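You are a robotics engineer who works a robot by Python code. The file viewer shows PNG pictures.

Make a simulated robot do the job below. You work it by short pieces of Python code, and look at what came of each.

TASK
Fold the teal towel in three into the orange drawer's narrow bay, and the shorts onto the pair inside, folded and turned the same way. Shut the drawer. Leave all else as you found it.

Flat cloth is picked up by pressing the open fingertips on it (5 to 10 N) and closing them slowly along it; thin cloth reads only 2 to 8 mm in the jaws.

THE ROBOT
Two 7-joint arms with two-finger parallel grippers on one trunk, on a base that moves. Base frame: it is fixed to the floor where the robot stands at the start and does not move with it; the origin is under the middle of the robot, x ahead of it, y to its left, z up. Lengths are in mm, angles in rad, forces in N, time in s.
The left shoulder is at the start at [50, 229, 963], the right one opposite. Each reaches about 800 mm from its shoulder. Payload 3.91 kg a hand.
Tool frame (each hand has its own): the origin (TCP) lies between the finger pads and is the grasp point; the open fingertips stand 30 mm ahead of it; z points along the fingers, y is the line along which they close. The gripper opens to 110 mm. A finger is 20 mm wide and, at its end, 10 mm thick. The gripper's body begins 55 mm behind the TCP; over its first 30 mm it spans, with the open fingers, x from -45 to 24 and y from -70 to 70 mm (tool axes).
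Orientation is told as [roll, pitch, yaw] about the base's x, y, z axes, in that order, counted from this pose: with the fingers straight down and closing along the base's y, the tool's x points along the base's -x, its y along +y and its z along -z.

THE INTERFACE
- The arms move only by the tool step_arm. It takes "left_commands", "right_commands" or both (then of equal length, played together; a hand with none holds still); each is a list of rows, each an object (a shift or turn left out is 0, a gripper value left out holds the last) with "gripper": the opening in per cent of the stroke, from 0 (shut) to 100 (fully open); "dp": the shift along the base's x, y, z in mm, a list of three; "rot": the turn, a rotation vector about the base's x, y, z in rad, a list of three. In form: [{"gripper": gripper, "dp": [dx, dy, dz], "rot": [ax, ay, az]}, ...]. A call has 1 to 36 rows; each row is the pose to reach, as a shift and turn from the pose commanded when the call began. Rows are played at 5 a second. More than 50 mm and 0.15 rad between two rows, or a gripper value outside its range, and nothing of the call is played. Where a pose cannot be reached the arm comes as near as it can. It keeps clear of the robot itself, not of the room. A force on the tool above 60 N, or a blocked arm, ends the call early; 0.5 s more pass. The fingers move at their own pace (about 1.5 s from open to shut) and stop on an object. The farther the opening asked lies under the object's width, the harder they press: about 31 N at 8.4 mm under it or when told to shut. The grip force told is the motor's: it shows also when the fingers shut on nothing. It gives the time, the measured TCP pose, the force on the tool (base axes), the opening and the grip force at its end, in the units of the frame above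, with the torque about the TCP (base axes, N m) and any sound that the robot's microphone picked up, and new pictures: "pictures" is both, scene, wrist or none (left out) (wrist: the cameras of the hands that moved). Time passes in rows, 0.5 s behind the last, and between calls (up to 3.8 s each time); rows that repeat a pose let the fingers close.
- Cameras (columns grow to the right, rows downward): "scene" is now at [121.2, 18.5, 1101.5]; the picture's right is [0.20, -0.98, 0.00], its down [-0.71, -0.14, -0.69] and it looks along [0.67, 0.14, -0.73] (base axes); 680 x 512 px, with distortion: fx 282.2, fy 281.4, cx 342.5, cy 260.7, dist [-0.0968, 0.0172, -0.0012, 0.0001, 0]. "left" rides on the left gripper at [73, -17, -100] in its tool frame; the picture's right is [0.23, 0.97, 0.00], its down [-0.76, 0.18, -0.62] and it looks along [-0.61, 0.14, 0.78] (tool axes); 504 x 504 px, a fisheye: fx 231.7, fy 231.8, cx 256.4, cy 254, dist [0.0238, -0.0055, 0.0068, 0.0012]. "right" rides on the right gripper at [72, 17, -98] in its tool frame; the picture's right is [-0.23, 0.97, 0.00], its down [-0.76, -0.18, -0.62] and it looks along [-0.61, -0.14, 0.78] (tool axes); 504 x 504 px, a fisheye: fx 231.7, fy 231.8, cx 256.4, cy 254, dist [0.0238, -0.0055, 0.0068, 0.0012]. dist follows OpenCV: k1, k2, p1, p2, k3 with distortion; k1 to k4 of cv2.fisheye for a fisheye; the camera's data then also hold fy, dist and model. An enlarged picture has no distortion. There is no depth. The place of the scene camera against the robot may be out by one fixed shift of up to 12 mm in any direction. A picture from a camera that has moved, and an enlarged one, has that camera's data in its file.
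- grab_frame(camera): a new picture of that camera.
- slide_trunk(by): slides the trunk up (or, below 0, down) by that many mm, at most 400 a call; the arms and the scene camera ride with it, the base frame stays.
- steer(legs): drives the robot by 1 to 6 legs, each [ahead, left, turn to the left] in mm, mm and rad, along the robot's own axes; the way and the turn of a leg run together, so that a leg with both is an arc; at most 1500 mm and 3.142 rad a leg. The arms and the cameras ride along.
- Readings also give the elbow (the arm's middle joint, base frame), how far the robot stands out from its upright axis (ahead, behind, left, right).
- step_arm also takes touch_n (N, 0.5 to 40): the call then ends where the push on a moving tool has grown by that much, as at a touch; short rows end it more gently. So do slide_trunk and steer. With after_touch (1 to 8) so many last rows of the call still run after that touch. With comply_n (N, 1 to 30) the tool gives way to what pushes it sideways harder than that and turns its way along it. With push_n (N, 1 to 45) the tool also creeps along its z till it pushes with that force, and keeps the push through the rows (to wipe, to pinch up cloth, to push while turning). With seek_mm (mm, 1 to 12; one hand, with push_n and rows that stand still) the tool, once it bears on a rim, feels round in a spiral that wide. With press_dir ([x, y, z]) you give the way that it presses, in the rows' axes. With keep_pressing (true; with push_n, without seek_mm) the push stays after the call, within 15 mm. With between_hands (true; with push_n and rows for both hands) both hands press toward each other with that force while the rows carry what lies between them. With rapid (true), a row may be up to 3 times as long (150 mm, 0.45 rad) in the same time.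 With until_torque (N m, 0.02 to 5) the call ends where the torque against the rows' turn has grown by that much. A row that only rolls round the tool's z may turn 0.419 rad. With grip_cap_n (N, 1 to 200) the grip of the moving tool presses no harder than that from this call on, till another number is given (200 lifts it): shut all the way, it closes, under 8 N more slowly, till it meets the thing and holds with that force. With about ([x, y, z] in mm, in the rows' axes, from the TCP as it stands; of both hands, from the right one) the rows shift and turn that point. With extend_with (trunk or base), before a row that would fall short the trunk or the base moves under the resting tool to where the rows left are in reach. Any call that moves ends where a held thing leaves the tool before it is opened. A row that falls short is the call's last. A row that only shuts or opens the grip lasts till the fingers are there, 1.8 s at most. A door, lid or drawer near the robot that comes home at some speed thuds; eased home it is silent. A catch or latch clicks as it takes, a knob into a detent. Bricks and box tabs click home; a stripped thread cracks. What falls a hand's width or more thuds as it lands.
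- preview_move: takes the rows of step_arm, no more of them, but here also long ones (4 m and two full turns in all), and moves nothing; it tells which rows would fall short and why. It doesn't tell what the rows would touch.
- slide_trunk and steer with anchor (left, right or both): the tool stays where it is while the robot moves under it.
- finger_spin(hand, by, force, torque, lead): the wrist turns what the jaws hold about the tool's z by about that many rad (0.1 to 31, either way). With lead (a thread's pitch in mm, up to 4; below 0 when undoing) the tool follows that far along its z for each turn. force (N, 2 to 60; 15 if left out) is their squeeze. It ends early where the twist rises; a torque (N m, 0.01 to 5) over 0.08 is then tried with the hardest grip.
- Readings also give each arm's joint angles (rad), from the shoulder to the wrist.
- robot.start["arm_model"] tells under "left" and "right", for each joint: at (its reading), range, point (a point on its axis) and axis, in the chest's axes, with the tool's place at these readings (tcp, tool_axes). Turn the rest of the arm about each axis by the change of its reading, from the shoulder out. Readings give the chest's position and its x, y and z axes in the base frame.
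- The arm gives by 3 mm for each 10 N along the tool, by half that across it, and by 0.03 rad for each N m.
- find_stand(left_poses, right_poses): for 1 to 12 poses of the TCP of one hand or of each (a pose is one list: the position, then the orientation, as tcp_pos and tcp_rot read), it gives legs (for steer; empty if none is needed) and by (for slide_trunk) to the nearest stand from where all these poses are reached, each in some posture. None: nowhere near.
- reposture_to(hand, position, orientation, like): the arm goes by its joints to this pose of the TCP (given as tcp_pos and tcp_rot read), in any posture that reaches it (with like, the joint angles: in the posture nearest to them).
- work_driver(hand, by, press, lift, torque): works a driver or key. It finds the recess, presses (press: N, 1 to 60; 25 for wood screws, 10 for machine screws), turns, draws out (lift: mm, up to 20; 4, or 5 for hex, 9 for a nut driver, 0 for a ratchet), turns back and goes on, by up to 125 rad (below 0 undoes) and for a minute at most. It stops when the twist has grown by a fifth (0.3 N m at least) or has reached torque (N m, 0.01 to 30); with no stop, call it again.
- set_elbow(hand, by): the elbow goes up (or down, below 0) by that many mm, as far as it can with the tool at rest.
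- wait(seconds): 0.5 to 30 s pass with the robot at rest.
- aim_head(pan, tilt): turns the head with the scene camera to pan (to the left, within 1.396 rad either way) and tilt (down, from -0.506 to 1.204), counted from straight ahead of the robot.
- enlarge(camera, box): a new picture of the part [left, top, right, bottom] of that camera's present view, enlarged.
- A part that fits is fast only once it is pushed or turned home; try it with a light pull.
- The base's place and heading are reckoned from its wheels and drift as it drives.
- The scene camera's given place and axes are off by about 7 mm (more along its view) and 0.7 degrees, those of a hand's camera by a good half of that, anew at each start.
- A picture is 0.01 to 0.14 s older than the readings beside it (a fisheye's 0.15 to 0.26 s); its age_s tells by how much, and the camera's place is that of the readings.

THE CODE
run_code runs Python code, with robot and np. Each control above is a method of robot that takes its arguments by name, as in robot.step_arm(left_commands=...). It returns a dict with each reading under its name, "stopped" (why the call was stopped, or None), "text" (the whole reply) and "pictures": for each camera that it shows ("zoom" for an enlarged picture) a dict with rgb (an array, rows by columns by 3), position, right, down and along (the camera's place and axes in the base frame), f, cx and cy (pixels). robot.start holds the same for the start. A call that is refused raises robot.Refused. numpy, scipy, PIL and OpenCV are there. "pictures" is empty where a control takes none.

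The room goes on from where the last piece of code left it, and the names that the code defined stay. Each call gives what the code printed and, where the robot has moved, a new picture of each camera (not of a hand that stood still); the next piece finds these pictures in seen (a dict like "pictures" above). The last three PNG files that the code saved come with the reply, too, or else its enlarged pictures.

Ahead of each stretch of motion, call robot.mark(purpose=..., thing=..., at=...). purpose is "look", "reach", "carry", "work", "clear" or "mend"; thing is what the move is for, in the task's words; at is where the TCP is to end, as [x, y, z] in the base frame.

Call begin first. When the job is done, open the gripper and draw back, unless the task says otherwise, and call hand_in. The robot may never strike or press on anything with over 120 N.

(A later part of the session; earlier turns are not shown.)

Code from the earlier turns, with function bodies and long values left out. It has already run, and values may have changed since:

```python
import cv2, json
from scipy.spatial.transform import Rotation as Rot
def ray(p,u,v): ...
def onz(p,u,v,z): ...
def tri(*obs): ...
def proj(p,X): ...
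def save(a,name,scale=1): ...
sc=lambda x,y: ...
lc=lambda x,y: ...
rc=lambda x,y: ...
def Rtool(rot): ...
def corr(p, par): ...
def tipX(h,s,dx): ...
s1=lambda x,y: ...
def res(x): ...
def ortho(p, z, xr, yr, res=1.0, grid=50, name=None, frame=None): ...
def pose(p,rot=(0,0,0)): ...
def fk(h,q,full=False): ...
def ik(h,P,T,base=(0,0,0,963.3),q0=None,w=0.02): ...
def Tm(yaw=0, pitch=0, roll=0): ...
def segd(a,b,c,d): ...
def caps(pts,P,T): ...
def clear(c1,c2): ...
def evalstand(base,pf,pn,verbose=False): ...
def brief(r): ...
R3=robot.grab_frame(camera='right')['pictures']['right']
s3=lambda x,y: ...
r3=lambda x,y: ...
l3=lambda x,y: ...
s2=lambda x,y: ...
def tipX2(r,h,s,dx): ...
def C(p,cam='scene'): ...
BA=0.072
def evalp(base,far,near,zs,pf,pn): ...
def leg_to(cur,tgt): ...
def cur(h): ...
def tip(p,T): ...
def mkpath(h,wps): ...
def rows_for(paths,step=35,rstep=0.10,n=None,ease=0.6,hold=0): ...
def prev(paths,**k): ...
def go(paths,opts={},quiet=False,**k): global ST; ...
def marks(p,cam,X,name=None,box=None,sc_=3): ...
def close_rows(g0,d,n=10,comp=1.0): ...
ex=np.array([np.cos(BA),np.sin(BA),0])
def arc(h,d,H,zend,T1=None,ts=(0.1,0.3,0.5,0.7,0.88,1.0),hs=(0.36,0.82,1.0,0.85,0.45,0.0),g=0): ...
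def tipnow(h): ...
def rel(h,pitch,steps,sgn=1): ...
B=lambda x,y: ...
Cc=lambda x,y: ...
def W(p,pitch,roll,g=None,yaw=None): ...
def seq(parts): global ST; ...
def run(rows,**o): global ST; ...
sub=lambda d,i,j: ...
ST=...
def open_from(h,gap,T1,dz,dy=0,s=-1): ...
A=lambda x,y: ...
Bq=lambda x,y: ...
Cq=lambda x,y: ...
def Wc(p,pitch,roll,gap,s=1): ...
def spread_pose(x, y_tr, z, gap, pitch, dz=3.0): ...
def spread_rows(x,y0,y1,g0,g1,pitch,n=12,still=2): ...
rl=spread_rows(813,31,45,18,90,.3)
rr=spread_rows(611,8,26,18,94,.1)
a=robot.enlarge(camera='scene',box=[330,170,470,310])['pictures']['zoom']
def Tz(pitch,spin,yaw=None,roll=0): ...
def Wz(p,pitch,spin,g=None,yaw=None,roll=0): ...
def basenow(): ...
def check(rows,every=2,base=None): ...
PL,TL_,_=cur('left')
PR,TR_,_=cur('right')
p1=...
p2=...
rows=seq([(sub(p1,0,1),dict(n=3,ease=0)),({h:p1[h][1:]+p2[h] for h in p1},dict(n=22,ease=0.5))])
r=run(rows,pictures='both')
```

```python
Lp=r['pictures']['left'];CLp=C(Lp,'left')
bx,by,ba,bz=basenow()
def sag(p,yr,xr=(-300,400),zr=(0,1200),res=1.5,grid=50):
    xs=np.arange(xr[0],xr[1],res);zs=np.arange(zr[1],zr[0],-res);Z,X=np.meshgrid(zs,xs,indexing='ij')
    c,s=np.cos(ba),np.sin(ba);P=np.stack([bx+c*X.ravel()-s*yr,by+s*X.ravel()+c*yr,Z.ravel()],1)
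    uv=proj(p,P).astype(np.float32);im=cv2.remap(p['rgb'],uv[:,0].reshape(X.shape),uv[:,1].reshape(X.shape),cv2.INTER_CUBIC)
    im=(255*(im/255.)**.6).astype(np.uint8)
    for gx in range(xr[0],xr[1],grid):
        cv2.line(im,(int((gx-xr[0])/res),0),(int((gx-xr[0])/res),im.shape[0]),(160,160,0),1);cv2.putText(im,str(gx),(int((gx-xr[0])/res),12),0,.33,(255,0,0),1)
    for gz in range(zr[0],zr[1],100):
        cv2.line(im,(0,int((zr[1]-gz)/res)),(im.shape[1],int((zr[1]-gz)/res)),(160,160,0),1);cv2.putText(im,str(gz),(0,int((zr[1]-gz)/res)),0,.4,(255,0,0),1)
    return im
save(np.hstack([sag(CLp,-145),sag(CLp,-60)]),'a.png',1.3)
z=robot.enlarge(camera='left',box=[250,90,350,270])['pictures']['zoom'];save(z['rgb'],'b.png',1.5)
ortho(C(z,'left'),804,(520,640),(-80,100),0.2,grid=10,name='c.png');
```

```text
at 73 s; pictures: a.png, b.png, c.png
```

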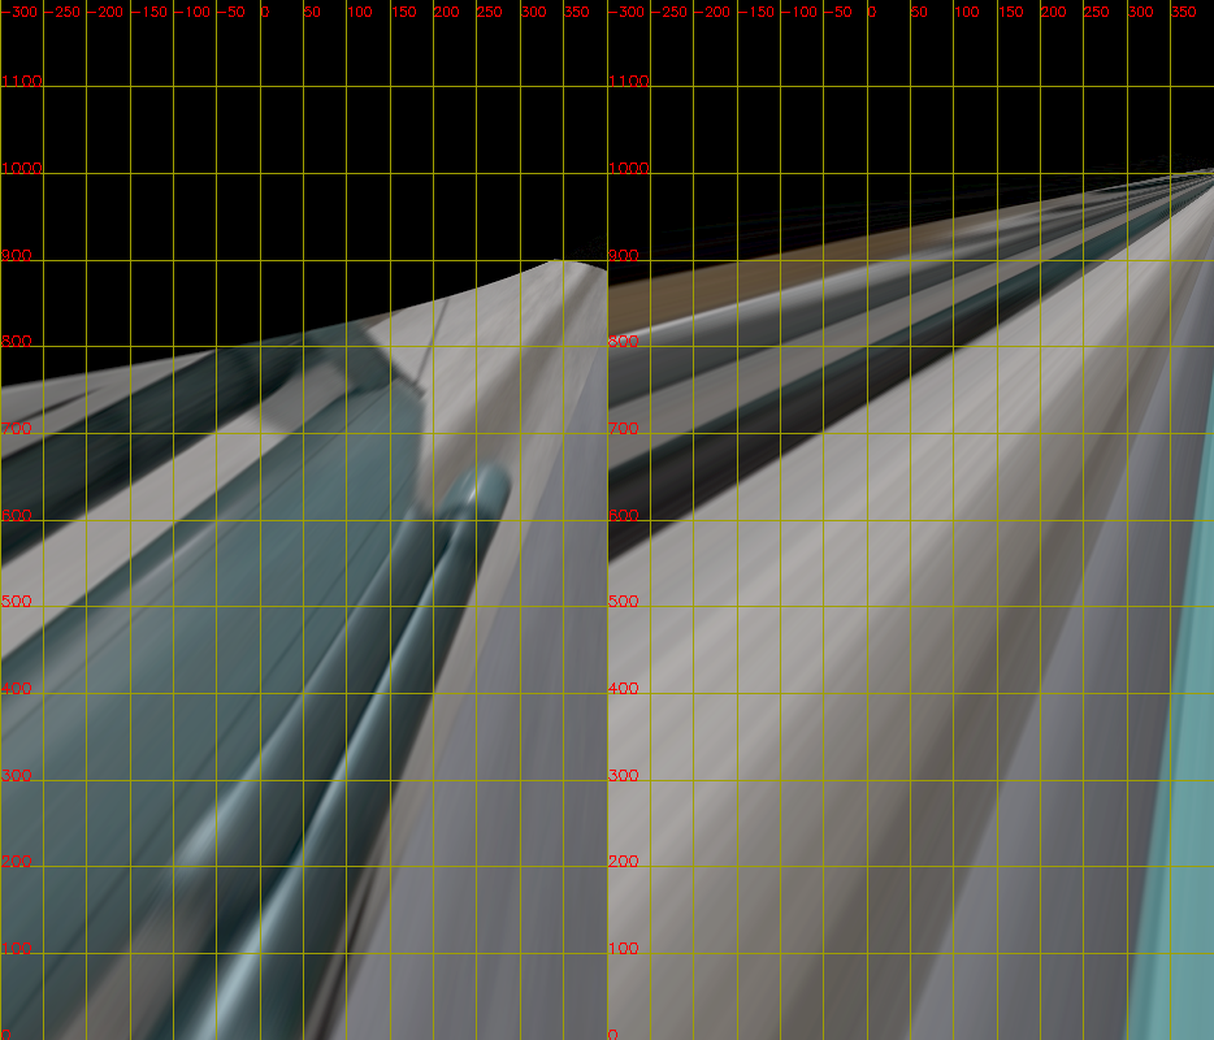

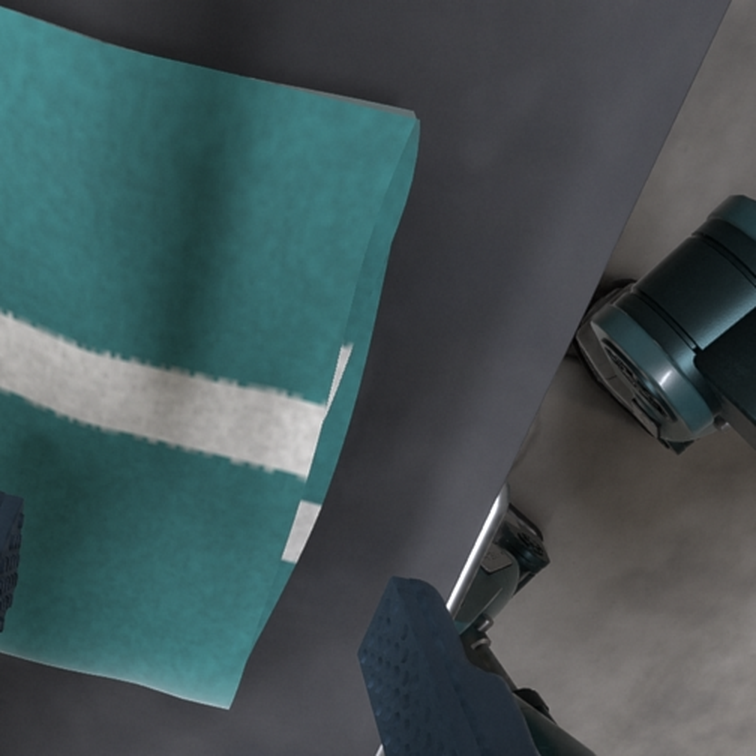

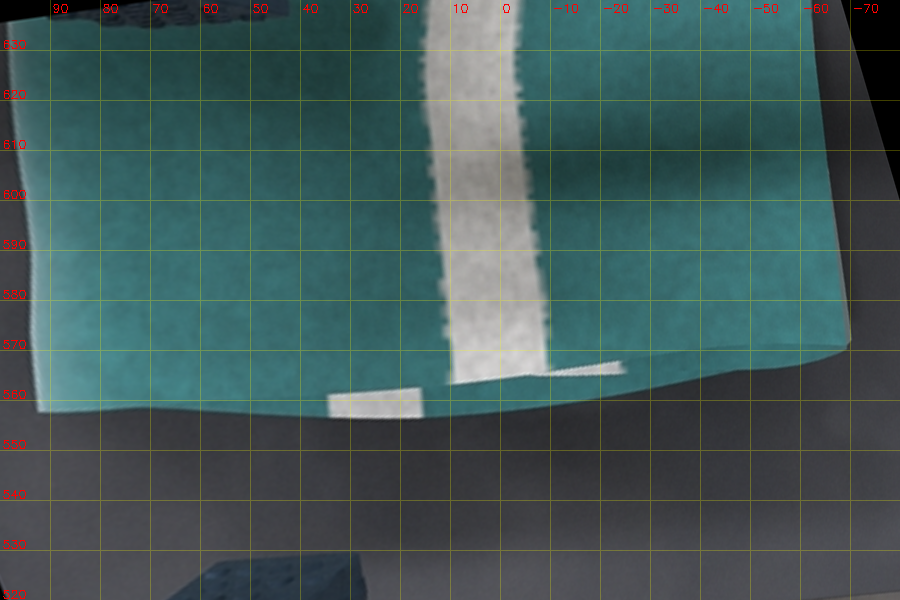

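```python
def endpose(inner,gap,tilt,spin=np.pi/2,yaw=None):
    # inner: point of the far finger's inner tip edge
    T=Tz(tilt,spin,yaw);s=1 if spin>0 else -1
    return (np.array(inner,float)-T@np.array([0,-s*gap/2,30]),T,gap/1.1)
w=endpose((620,13,816),68,0.11,yaw=0.06)
print(w[0],w[0]+w[1]@[0,44,30],w[0]+w[1]@[0,34,30])
robot.mark(purpose='reach',thing='teal towel',at=(w[0]-[0,0,4]).round().tolist())
r=go({'left':[w]},dict(),n=5,ease=0.9,quiet=True)
print(r['left_tcp_pos'],r['left_contact_force'])
r=run(dict(left_commands=[dict(dp=[0,0,-1.5])]*5),push_n=7,pictures='both')
print(r['left_ft_torque'])
a=robot.enlarge(camera='scene',box=[345,215,465,315])['pictures']['zoom'];save(a['rgb'],'a.png',1.6)
z=robot.enlarge(camera='left',box=[180,120,360,300])['pictures']['zoom'];save(z['rgb'],'b.png',1.5)
```

```text
[582.979  10.776 842.086] [542.611   8.351 807.437] [552.533   8.947 808.535]
[583.2, 10.7, 842.2] [0.4, -0.1, 0.3]
5 rows
stopped: None
  t 75.3
  left_tcp_pos [583.5, 10.6, 837.4]
  left_tcp_rot [-0.117, 0.005, 1.634]
  left_contact_force [-0.2, 1.0, 7.2]
  left_finger_gap 67.6
  left_grip_force 0.1
  left_joint angles [1.286, 0.258, -1.518, 1.784, -1.957, 1.642, 0.342]
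  left_elbow [628.0, 303.9, 1020.0]
  right_tcp_pos [560.1, -258.5, 928.8]
  right_tcp_rot [0.548, 0.005, -1.719]
  right_contact_force [-0.1, -0.2, 0.1]
  right_finger_gap 38.5
  right_grip_force 0.0
  right_joint angles [1.374, 1.204, -1.395, 2.142, -2.012, 1.199, -0.77]
  right_elbow [201.0, -394.0, 1082.9]
  robot x, y, heading [204.9, 149.7, -0.347]
  chest position [206.8, 147.7, 1104.4]
  > left_mean force: [-0.12, 0.8, 5.7]
  > right_mean force: [-0.09, -0.16, 0.03]
  > left joints allow a turn about the tool's z of: [3.316, -2.793]
[0.06, -0.11, 0.02]
at 75 s; pictures: scene, left, a.png, b.png
```

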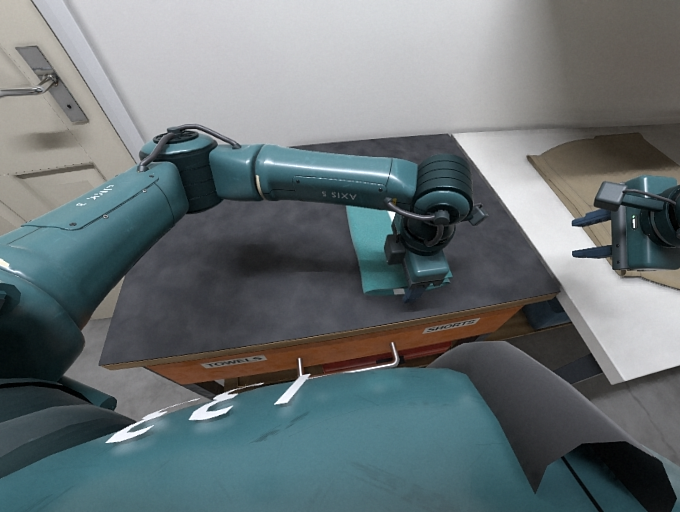

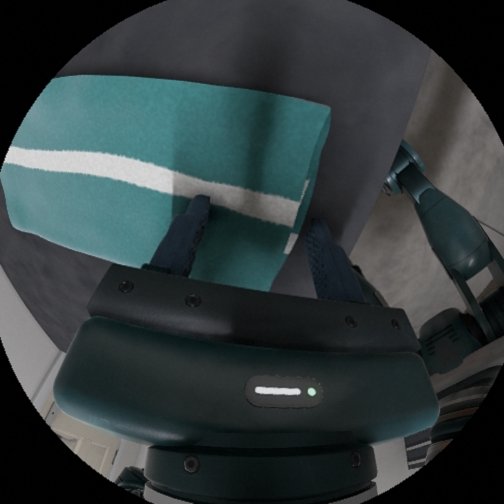

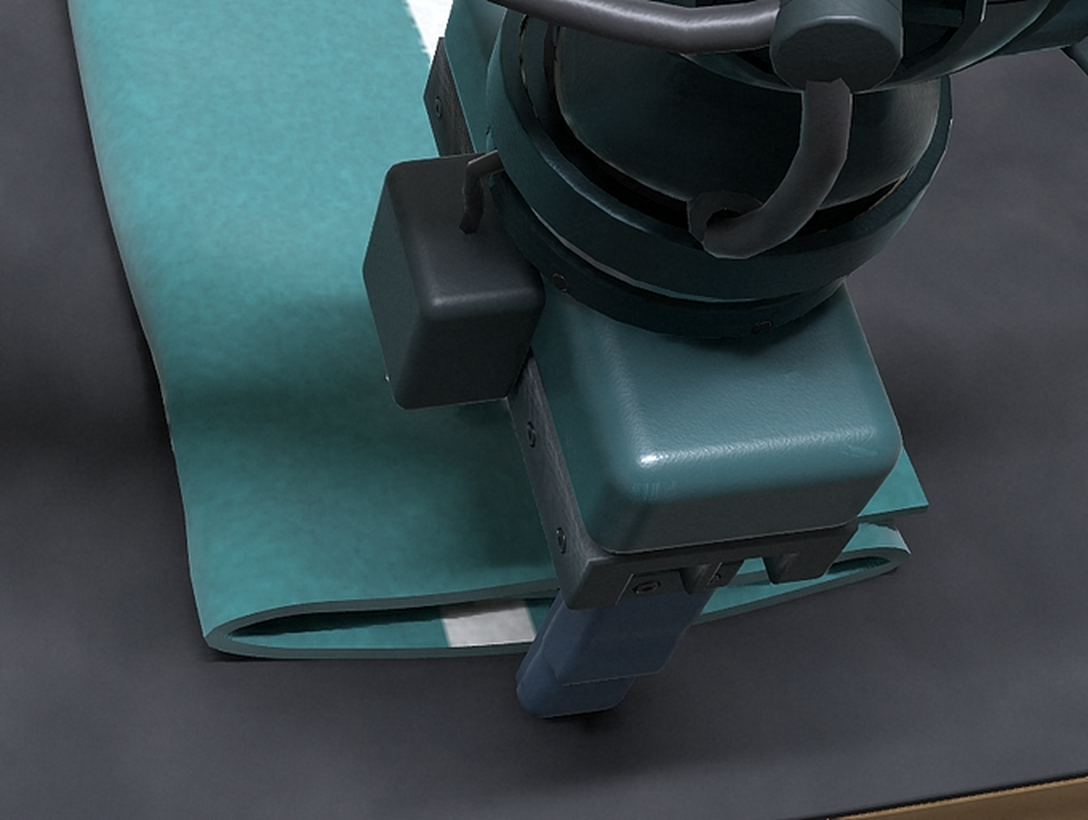

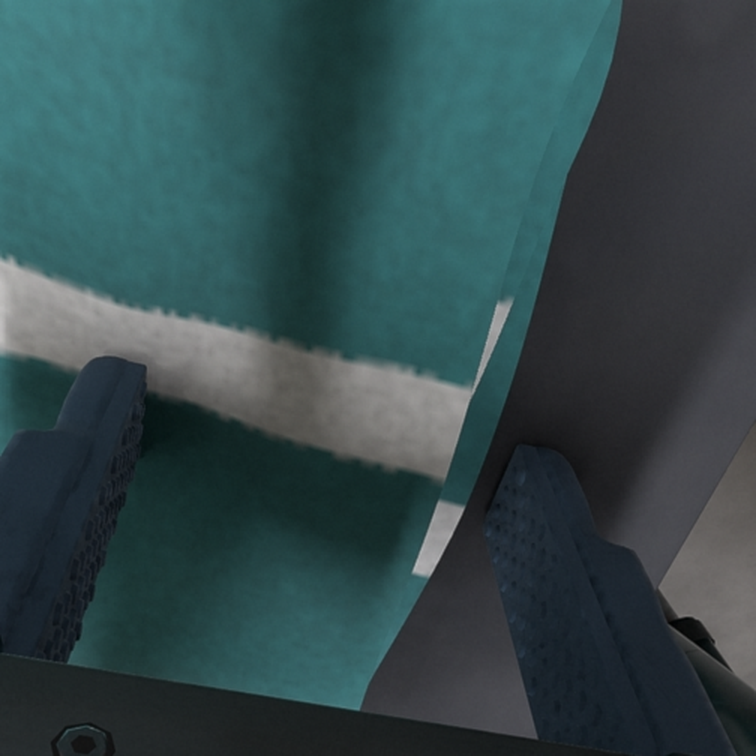

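```python
def endclose(g0,t0,dz,n=14,spin=np.pi/2,yaw=None,gmin=10,tmax=0.26):
    Pa,Ta,_=endpose((0,0,0),g0,t0,spin,yaw);rows=[]
    for i in range(1,n+1):
        g=g0*(1-i/n);t=min(tmax,max(t0,dz/(g+10)))
        P,T,_=endpose((0,0,0),max(g,gmin),t,spin,yaw)
        rows.append(dict(dp=(P-Pa).round(2).tolist(),rot=Rot.from_matrix(T@Ta.T).as_rotvec().round(4).tolist(),gripper=round(g/1.1,1)))
    return rows
rl=endclose(67.6,0.11,8.6,yaw=0.06)
robot.mark(purpose='reach',thing='teal towel',at=[608,12,838])
r=run(dict(left_commands=rl),push_n=7,pictures='both')
a=robot.enlarge(camera='scene',box=[345,215,465,315])['pictures']['zoom'];save(a['rgb'],'a.png',1.6)
z=robot.enlarge(camera='left',box=[160,80,380,300])['pictures']['zoom'];save(z['rgb'],'b.png',1.5)
```

```text
14 rows
stopped: None
  t 78.7
  left_tcp_pos [606.5, 10.4, 840.5]
  left_tcp_rot [-0.265, 0.007, 1.628]
  left_contact_force [-2.2, -2.6, 7.5]
  left_finger_gap 10.9
  left_grip_force 31.0
  left_joint angles [1.325, 0.253, -1.567, 1.787, -2.065, 1.651, 0.358]
  left_elbow [629.8, 300.9, 1029.9]
  right_tcp_pos [559.9, -258.7, 929.0]
  right_tcp_rot [0.548, 0.007, -1.719]
  right_contact_force [0.0, -0.1, -0.1]
  right_finger_gap 38.5
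  right_grip_force 0.0
  right_joint angles [1.375, 1.204, -1.395, 2.142, -2.011, 1.201, -0.77]
  right_elbow [201.0, -394.0, 1082.9]
  robot x, y, heading [204.9, 149.6, -0.347]
  chest position [206.7, 147.4, 1104.3]
  > left_mean force: [-2.21, -2.54, 6.91]
  > right_mean force: [-0.06, -0.16, 0.03]
  > left joints allow a turn about the tool's z of: [3.491, -2.967]
at 79 s; pictures: scene, left, a.png, b.png
```

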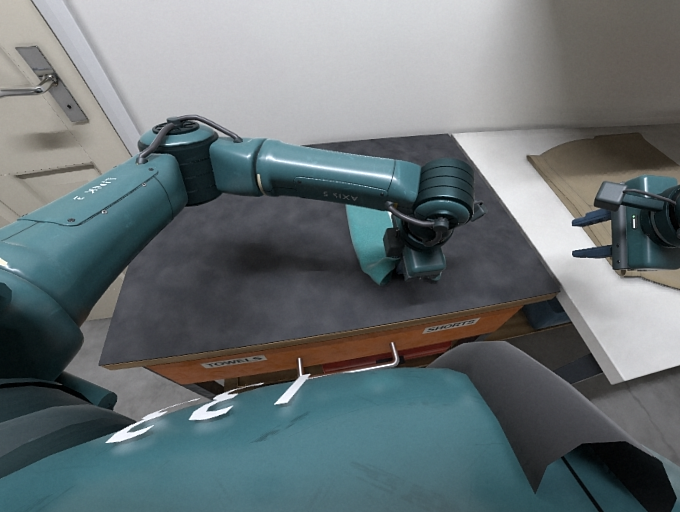

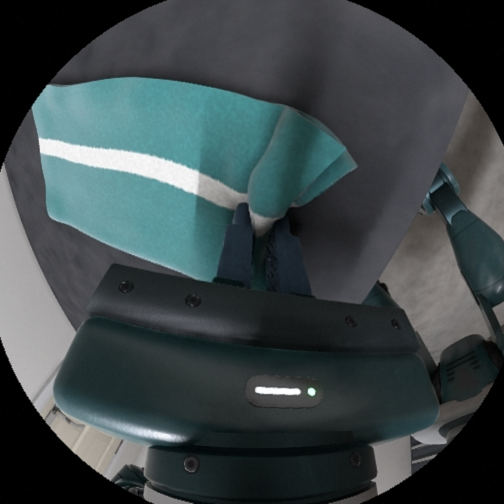

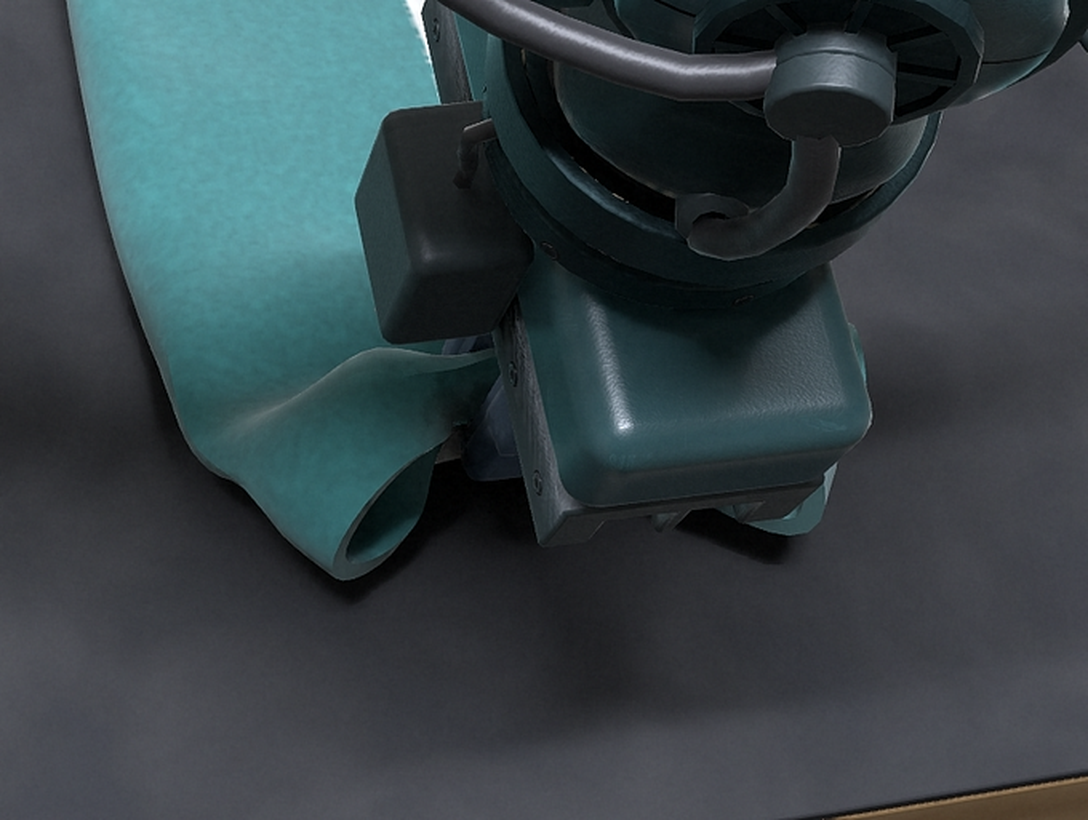

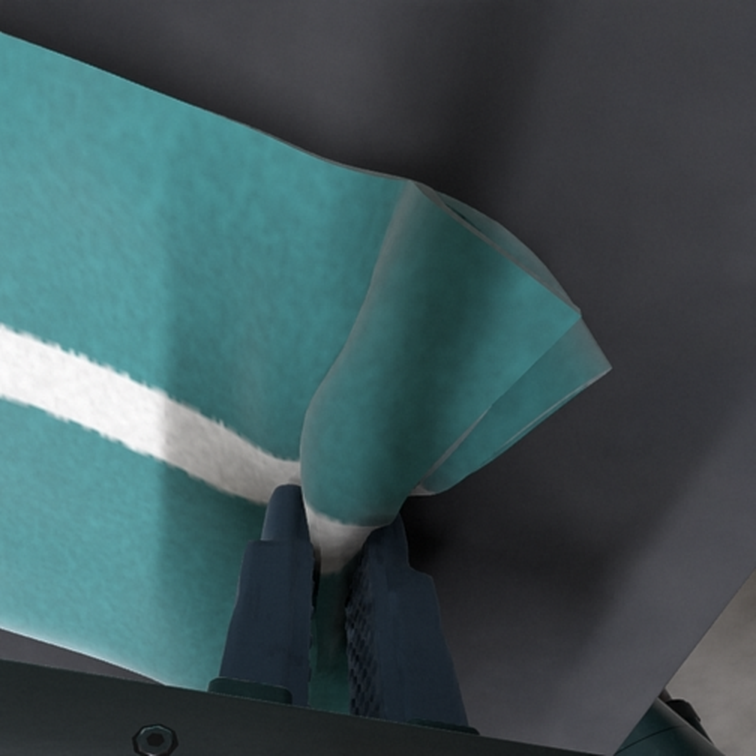

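```python
robot.mark(purpose='carry',thing='teal towel',at=[610,25,975])
t0=tipnow('left')
r=go({'left':[Wz(t0+[0,2,30],.26,np.pi/2,yaw=.06),Wz(t0+[4,14,135],.26,np.pi/2,yaw=.06)]},dict(pictures='both'),n=9,ease=0.8)
a=robot.enlarge(camera='scene',box=[325,150,505,320])['pictures']['zoom'];save(a['rgb'],'a.png',1.6)
z=robot.enlarge(camera='left',box=[100,80,380,330])['pictures']['zoom'];save(z['rgb'],'b.png',1.5)
```

```text
9 rows
stopped: None
  t 81.0
  left_tcp_pos [612.5, 25.7, 972.1]
  left_tcp_rot [-0.258, -0.005, 1.639]
  left_contact_force [0.3, 0.1, -0.5]
  left_finger_gap 10.4
  left_grip_force 29.2
  left_joint angles [1.67, 0.297, -1.503, 1.833, -1.695, 1.738, 0.358]
  left_elbow [639.0, 312.1, 1133.0]
  right_tcp_pos [560.5, -258.7, 929.1]
  right_tcp_rot [0.548, 0.007, -1.719]
  right_contact_force [0.1, -0.3, -0.1]
  right_finger_gap 38.5
  right_grip_force 0.1
  right_joint angles [1.408, 1.206, -1.421, 2.142, -2.0, 1.197, -0.768]
  right_elbow [200.9, -393.9, 1084.1]
  robot x, y, heading [204.9, 149.6, -0.347]
  chest position [207.4, 147.3, 1102.0]
  > left joints allow a turn about the tool's z of: [3.316, -2.618]
at 81 s; pictures: scene, left, a.png, b.png
```

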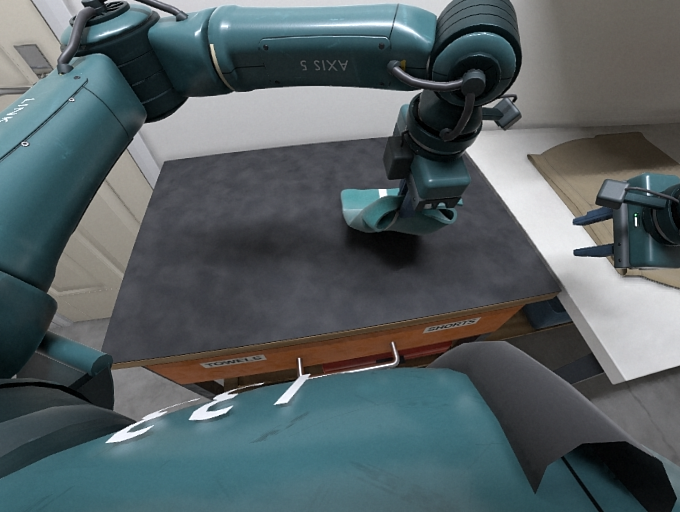

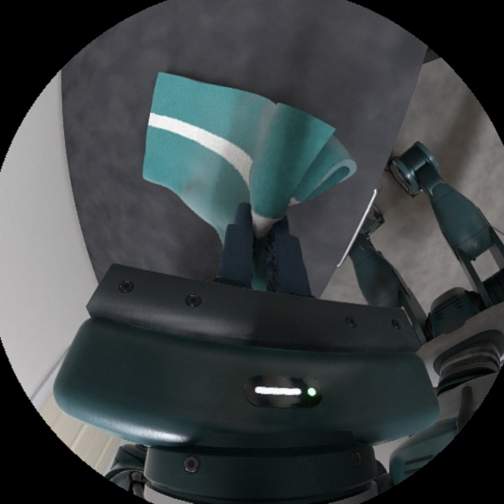

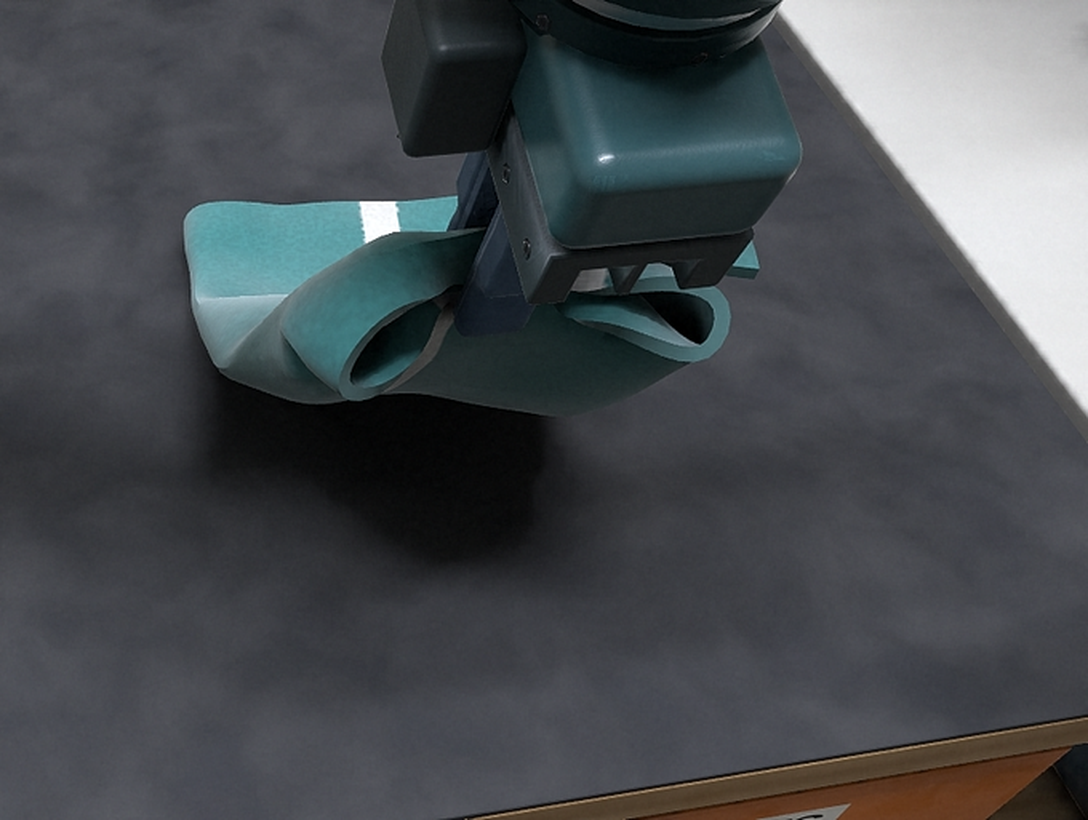

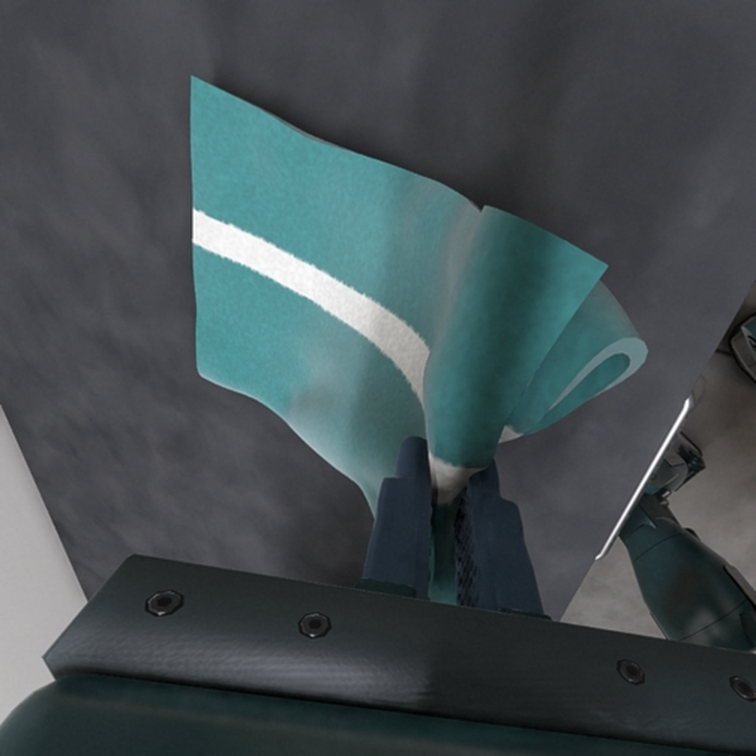

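```python
t0=tipnow('left')
lp={'left':[Wz((640,45,1030),.26,np.pi/2,yaw=.06),Wz((665,100,1085),.28,np.pi/2,yaw=-0.02),Wz((685,200,1095),.3,np.pi/2,yaw=-.2)]}
prev(lp,n=14)
robot.mark(purpose='carry',thing='teal towel',at=lp['left'][-1][0].round().tolist())
r=go(lp,dict(pictures='both'),n=14,ease=0.8)
Rp=robot.grab_frame(camera='right')['pictures']['right']
ims=[ortho(C(p,c),0,(-1200,600),(-1300,1200),3.5,grid=200) for p,c in ((Lp,'left'),(r['pictures']['left'],'left'),(Rp,'right'),(R3,'right'))]
save(np.vstack([np.hstack(ims[:2]),np.hstack(ims[2:])]),'a.png')
```

```text
14 rows: every row is in reach
14 rows
stopped: None
  t 84.5
  left_tcp_pos [675.7, 202.5, 1123.8]
  left_tcp_rot [-0.297, 0.004, 1.365]
  left_contact_force [0.1, -0.2, -0.6]
  left_finger_gap 10.1
  left_grip_force 28.8
  left_joint angles [2.018, 0.878, -1.428, 1.948, -1.398, 1.808, -0.346]
  left_elbow [588.1, 494.1, 1199.9]
  right_tcp_pos [560.4, -258.8, 928.7]
  right_tcp_rot [0.546, 0.005, -1.719]
  right_contact_force [0.1, -0.6, 0.1]
  right_finger_gap 38.5
  right_grip_force 0.0
  right_joint angles [1.401, 1.206, -1.426, 2.142, -2.009, 1.19, -0.766]
  right_elbow [201.1, -394.1, 1085.9]
  robot x, y, heading [204.9, 149.6, -0.347]
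  chest position [207.3, 147.3, 1104.6]
  > left joints allow a turn about the tool's z of: [2.618, -3.316]
at 85 s; pictures: scene, left, a.png
```

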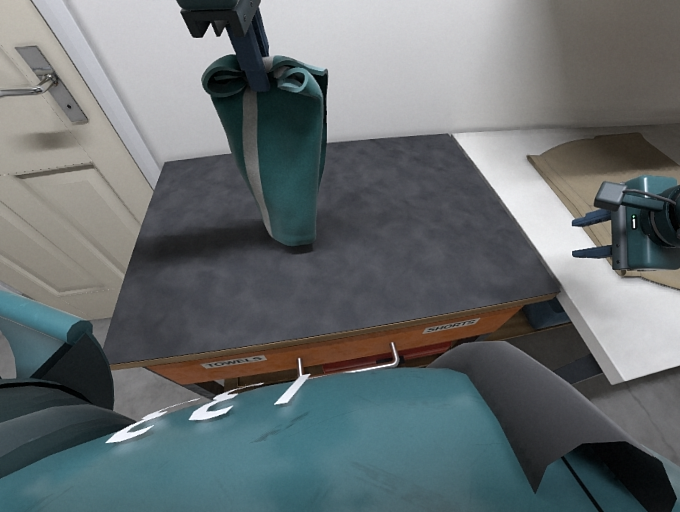

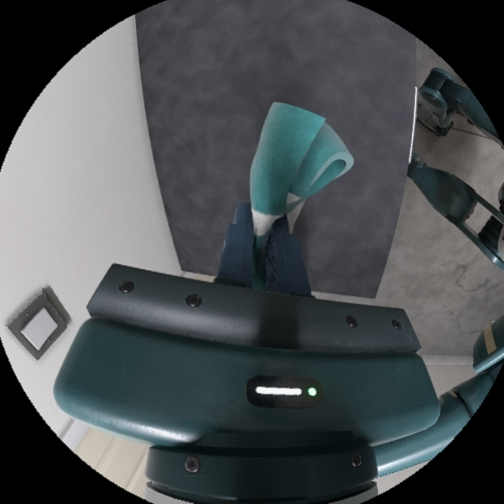

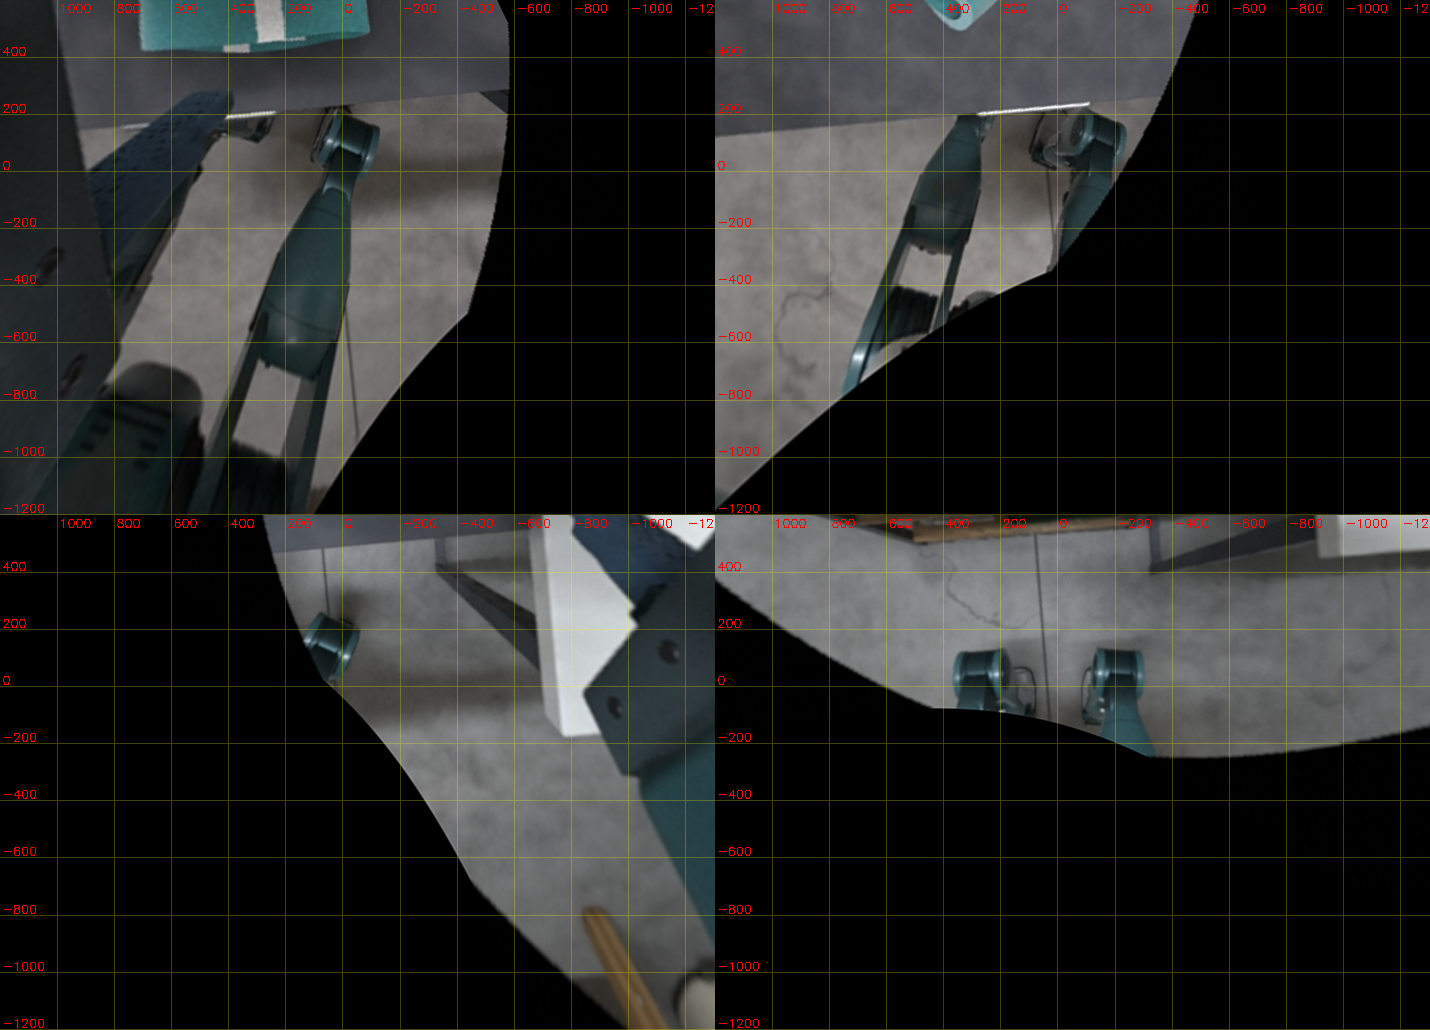

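```python
HB=np.array([467.,70,691])
for base in [(-150,300,BA,1104),(-190,290,BA,1104),(-120,320,BA,1104)]:
  for pitch in (0.9,):
    q=ST['right_joint angles'];print(base,pitch)
    for d in (0,100,200,300,350,400):
        T=Tz(pitch,-np.pi/2);P=HB-ex*d;q,e,er,p_=ik('right',P,T,base,q)
        Rb=Rot.from_euler('z',-BA).as_matrix();rel_=lambda v:(Rb@(v-[base[0],base[1],0])).round()
        print('  ',d,e,er,q.round(2),'tcp',rel_(P),'wr',rel_(p_[5]),'el',rel_(p_[3]))
    q=ST['left_joint angles']
    for p,pt in (((455,345,1000),.5),((440,345,900),.5),((330,340,790),.3),((230,330,700),.1)):
        P,T,_=Wz(p,pt,np.pi/2);q,e,er,p_=ik('left',P,T,base,q);print('  L',p,e,er,q.round(2),'wr',rel_(p_[5]),'el',rel_(p_[3]))
z=robot.enlarge(camera='scene',box=[160,30,380,270])['pictures']['zoom'];save(z['rgb'],'a.png',1.4)
```

```text
(-150, 300, 0.072, 1104) 0.9
   0 3.9 0.065 [ 0.36  0.47 -0.44  1.35 -2.83  0.66 -1.2 ] tcp [ 599. -274.  691.] wr [ 455. -289.  813.] el [ 165. -360.  847.]
   100 3.6 0.055 [ 0.05 -0.34  0.51  1.73 -2.83  0.86 -2.35] tcp [ 499. -274.  691.] wr [ 344. -284.  801.] el [  82. -136.  809.]
   200 0.0 0.0 [-0.27 -0.37  0.43  2.02 -2.79  0.86 -2.31] tcp [ 399. -274.  691.] wr [ 250. -274.  809.] el [ -11. -124.  818.]
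   300 0.0 0.0 [-0.63 -0.37  0.4   2.19 -2.56  0.75 -2.4 ] tcp [ 299. -274.  691.] wr [ 150. -274.  809.] el [-106. -124.  857.]
   350 0.0 0.0 [-0.82 -0.35  0.37  2.24 -2.4   0.65 -2.48] tcp [ 249. -274.  691.] wr [ 100. -274.  809.] el [-152. -131.  889.]
   400 0.0 0.0 [-1.02 -0.28  0.33  2.25 -2.2   0.51 -2.6 ] tcp [ 199. -274.  691.] wr [  50. -274.  809.] el [-195. -149.  931.]
  L (455, 345, 1000) 0.0 0.0 [ 1.8   0.17 -1.63  1.28 -1.8   1.4  -0.43] wr [ 501.    1. 1193.] el [ 351.  261. 1174.]
  L (440, 345, 900) 0.0 0.0 [ 1.66  0.2  -1.73  1.4  -1.95  1.28 -0.28] wr [ 486.    3. 1093.] el [ 357.  272. 1128.]
  L (330, 340, 790) 0.0 0.0 [ 1.5   0.26 -1.81  1.66 -1.97  1.28 -0.07] wr [ 417.    5. 1000.] el [ 354.  289. 1078.]
  L (230, 330, 700) 0.0 0.0 [ 1.32  0.24 -1.9   1.73 -2.    1.24  0.05] wr [359.   3. 919.] el [ 344.  285. 1022.]
(-190, 290, 0.072, 1104) 0.9
   0 2.5 0.042 [ 0.71  0.58 -1.02  1.15 -2.83  0.56 -0.72] tcp [ 639. -267.  691.] wr [ 496. -274.  815.] el [ 233. -385.  907.]
   100 5.3 0.083 [ 0.09 -0.09  0.27  1.59 -2.83  0.79 -2.04] tcp [ 539. -267.  691.] wr [ 386. -285.  801.] el [  96. -206.  798.]
   200 1.6 0.022 [-0.14 -0.37  0.45  1.92 -2.83  0.86 -2.31] tcp [ 439. -267.  691.] wr [ 288. -271.  806.] el [  26. -125.  812.]
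   300 0.0 0.0 [-0.49 -0.37  0.38  2.14 -2.7   0.79 -2.32] tcp [ 339. -267.  691.] wr [ 191. -267.  809.] el [ -72. -123.  839.]
   350 0.0 0.0 [-0.68 -0.36  0.36  2.21 -2.57  0.71 -2.38] tcp [ 289. -267.  691.] wr [ 141. -267.  809.] el [-120. -127.  865.]
   400 0.0 0.0 [-0.88 -0.32  0.32  2.25 -2.41  0.59 -2.45] tcp [ 239. -267.  691.] wr [  91. -267.  809.] el [-166. -139.  900.]
  L (455, 345, 1000) 0.0 0.0 [ 1.79  0.11 -1.64  1.06 -1.77  1.35 -0.58] wr [ 542.    9. 1193.] el [ 353.  242. 1169.]
  L (440, 345, 900) 0.0 0.0 [ 1.65  0.15 -1.73  1.21 -1.9   1.23 -0.42] wr [ 527.   10. 1093.] el [ 359.  257. 1124.]
  L (330, 340, 790) 0.0 0.0 [ 1.5   0.24 -1.81  1.51 -1.93  1.24 -0.2 ] wr [ 457.   13. 1000.] el [ 355.  284. 1079.]
  L (230, 330, 700) 0.0 0.0 [ 1.34  0.24 -1.89  1.61 -1.93  1.21 -0.09] wr [400.  10. 919.] el [ 346.  285. 1028.]
(-120, 320, 0.072, 1104) 0.9
   0 3.1 0.051 [ 0.16  0.25 -0.04  1.47 -2.83  0.73 -1.6 ] tcp [ 567. -292.  691.] wr [ 419. -304.  808.] el [ 118. -305.  811.]
   100 1.0 0.014 [-0.01 -0.35  0.54  1.83 -2.83  0.91 -2.37] tcp [ 467. -292.  691.] wr [ 317. -294.  807.] el [  64. -131.  809.]
   200 0.0 0.0 [-0.34 -0.37  0.49  2.07 -2.68  0.88 -2.38] tcp [ 367. -292.  691.] wr [ 219. -292.  809.] el [ -31. -125.  823.]
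   300 0.0 0.0 [-0.7  -0.37  0.47  2.21 -2.4   0.76 -2.51] tcp [ 267. -292.  691.] wr [ 119. -292.  809.] el [-124. -125.  869.]
   350 0.0 0.0 [-0.88 -0.36  0.46  2.24 -2.2   0.67 -2.64] tcp [ 217. -292.  691.] wr [  69. -292.  809.] el [-166. -129.  904.]
   400 0.0 0.0 [-1.05 -0.35  0.46  2.24 -1.94  0.6  -2.85] tcp [ 167. -292.  691.] wr [  19. -292.  809.] el [-197. -131.  943.]
  L (455, 345, 1000) 0.0 0.0 [ 1.82  0.16 -1.62  1.39 -1.8   1.44 -0.32] wr [ 470.  -16. 1193.] el [ 350.  259. 1178.]
  L (440, 345, 900) 0.0 0.0 [ 1.67  0.18 -1.73  1.5  -1.96  1.33 -0.17] wr [ 455.  -15. 1093.] el [ 357.  267. 1131.]
  L (330, 340, 790) 0.0 0.0 [ 1.5   0.22 -1.82  1.73 -2.    1.32  0.04] wr [ 385.  -12. 1000.] el [ 356.  277. 1077.]
  L (230, 330, 700) 0.0 0.0 [ 1.31  0.19 -1.91  1.79 -2.03  1.27  0.16] wr [328. -15. 919.] el [ 346.  268. 1018.]
at 87 s; pictures: a.png
```

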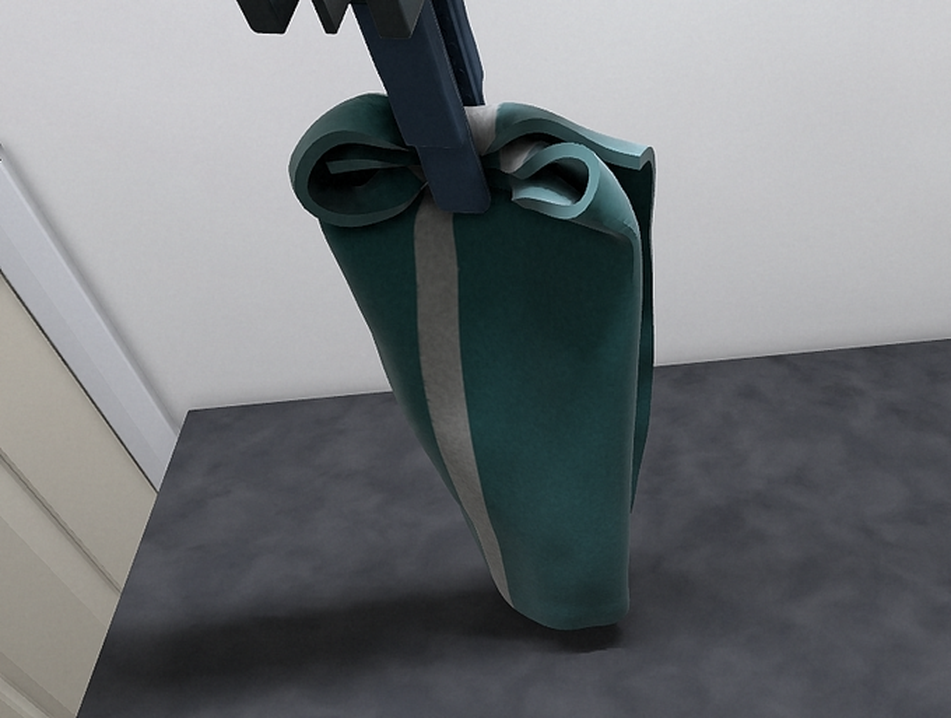

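```python
robot.mark(purpose='reach',thing='orange drawer',at=[348,72,929])
r=robot.steer(legs=[leg_to(ST['robot x, y, heading'],(-140,295,BA+0.02))]);brief(r);ST=r
S10=r['pictures']['scene']
R10=robot.grab_frame(camera='right')['pictures']['right']
save(S10['rgb'][90:290,260:560],'a.png',4)
save(R10['rgb'][0:320,60:440],'b.png',3)
```

```text
stopped: None
  t 89.4
  left_tcp_pos [271.7, 531.6, 1124.0]
  left_tcp_rot [-0.299, 0.002, 1.782]
  left_contact_force [-0.2, 0.1, -0.9]
  left_finger_gap 10.1
  left_grip_force 28.7
  left_joint angles [2.018, 0.876, -1.428, 1.946, -1.401, 1.81, -0.346]
  left_elbow [73.0, 762.0, 1199.9]
  right_tcp_pos [353.1, 63.0, 929.3]
  right_tcp_rot [0.548, 0.005, -1.3]
  right_contact_force [0.0, -0.5, 0.1]
  right_finger_gap 38.5
  right_grip_force 0.0
  right_joint angles [1.401, 1.208, -1.426, 2.142, -2.007, 1.19, -0.766]
  right_elbow [79.9, -206.1, 1086.0]
  robot x, y, heading [-134.8, 292.3, 0.072]
  chest position [-134.4, 291.2, 1104.8]
at 90 s; pictures: scene, right, left, a.png, b.png
```

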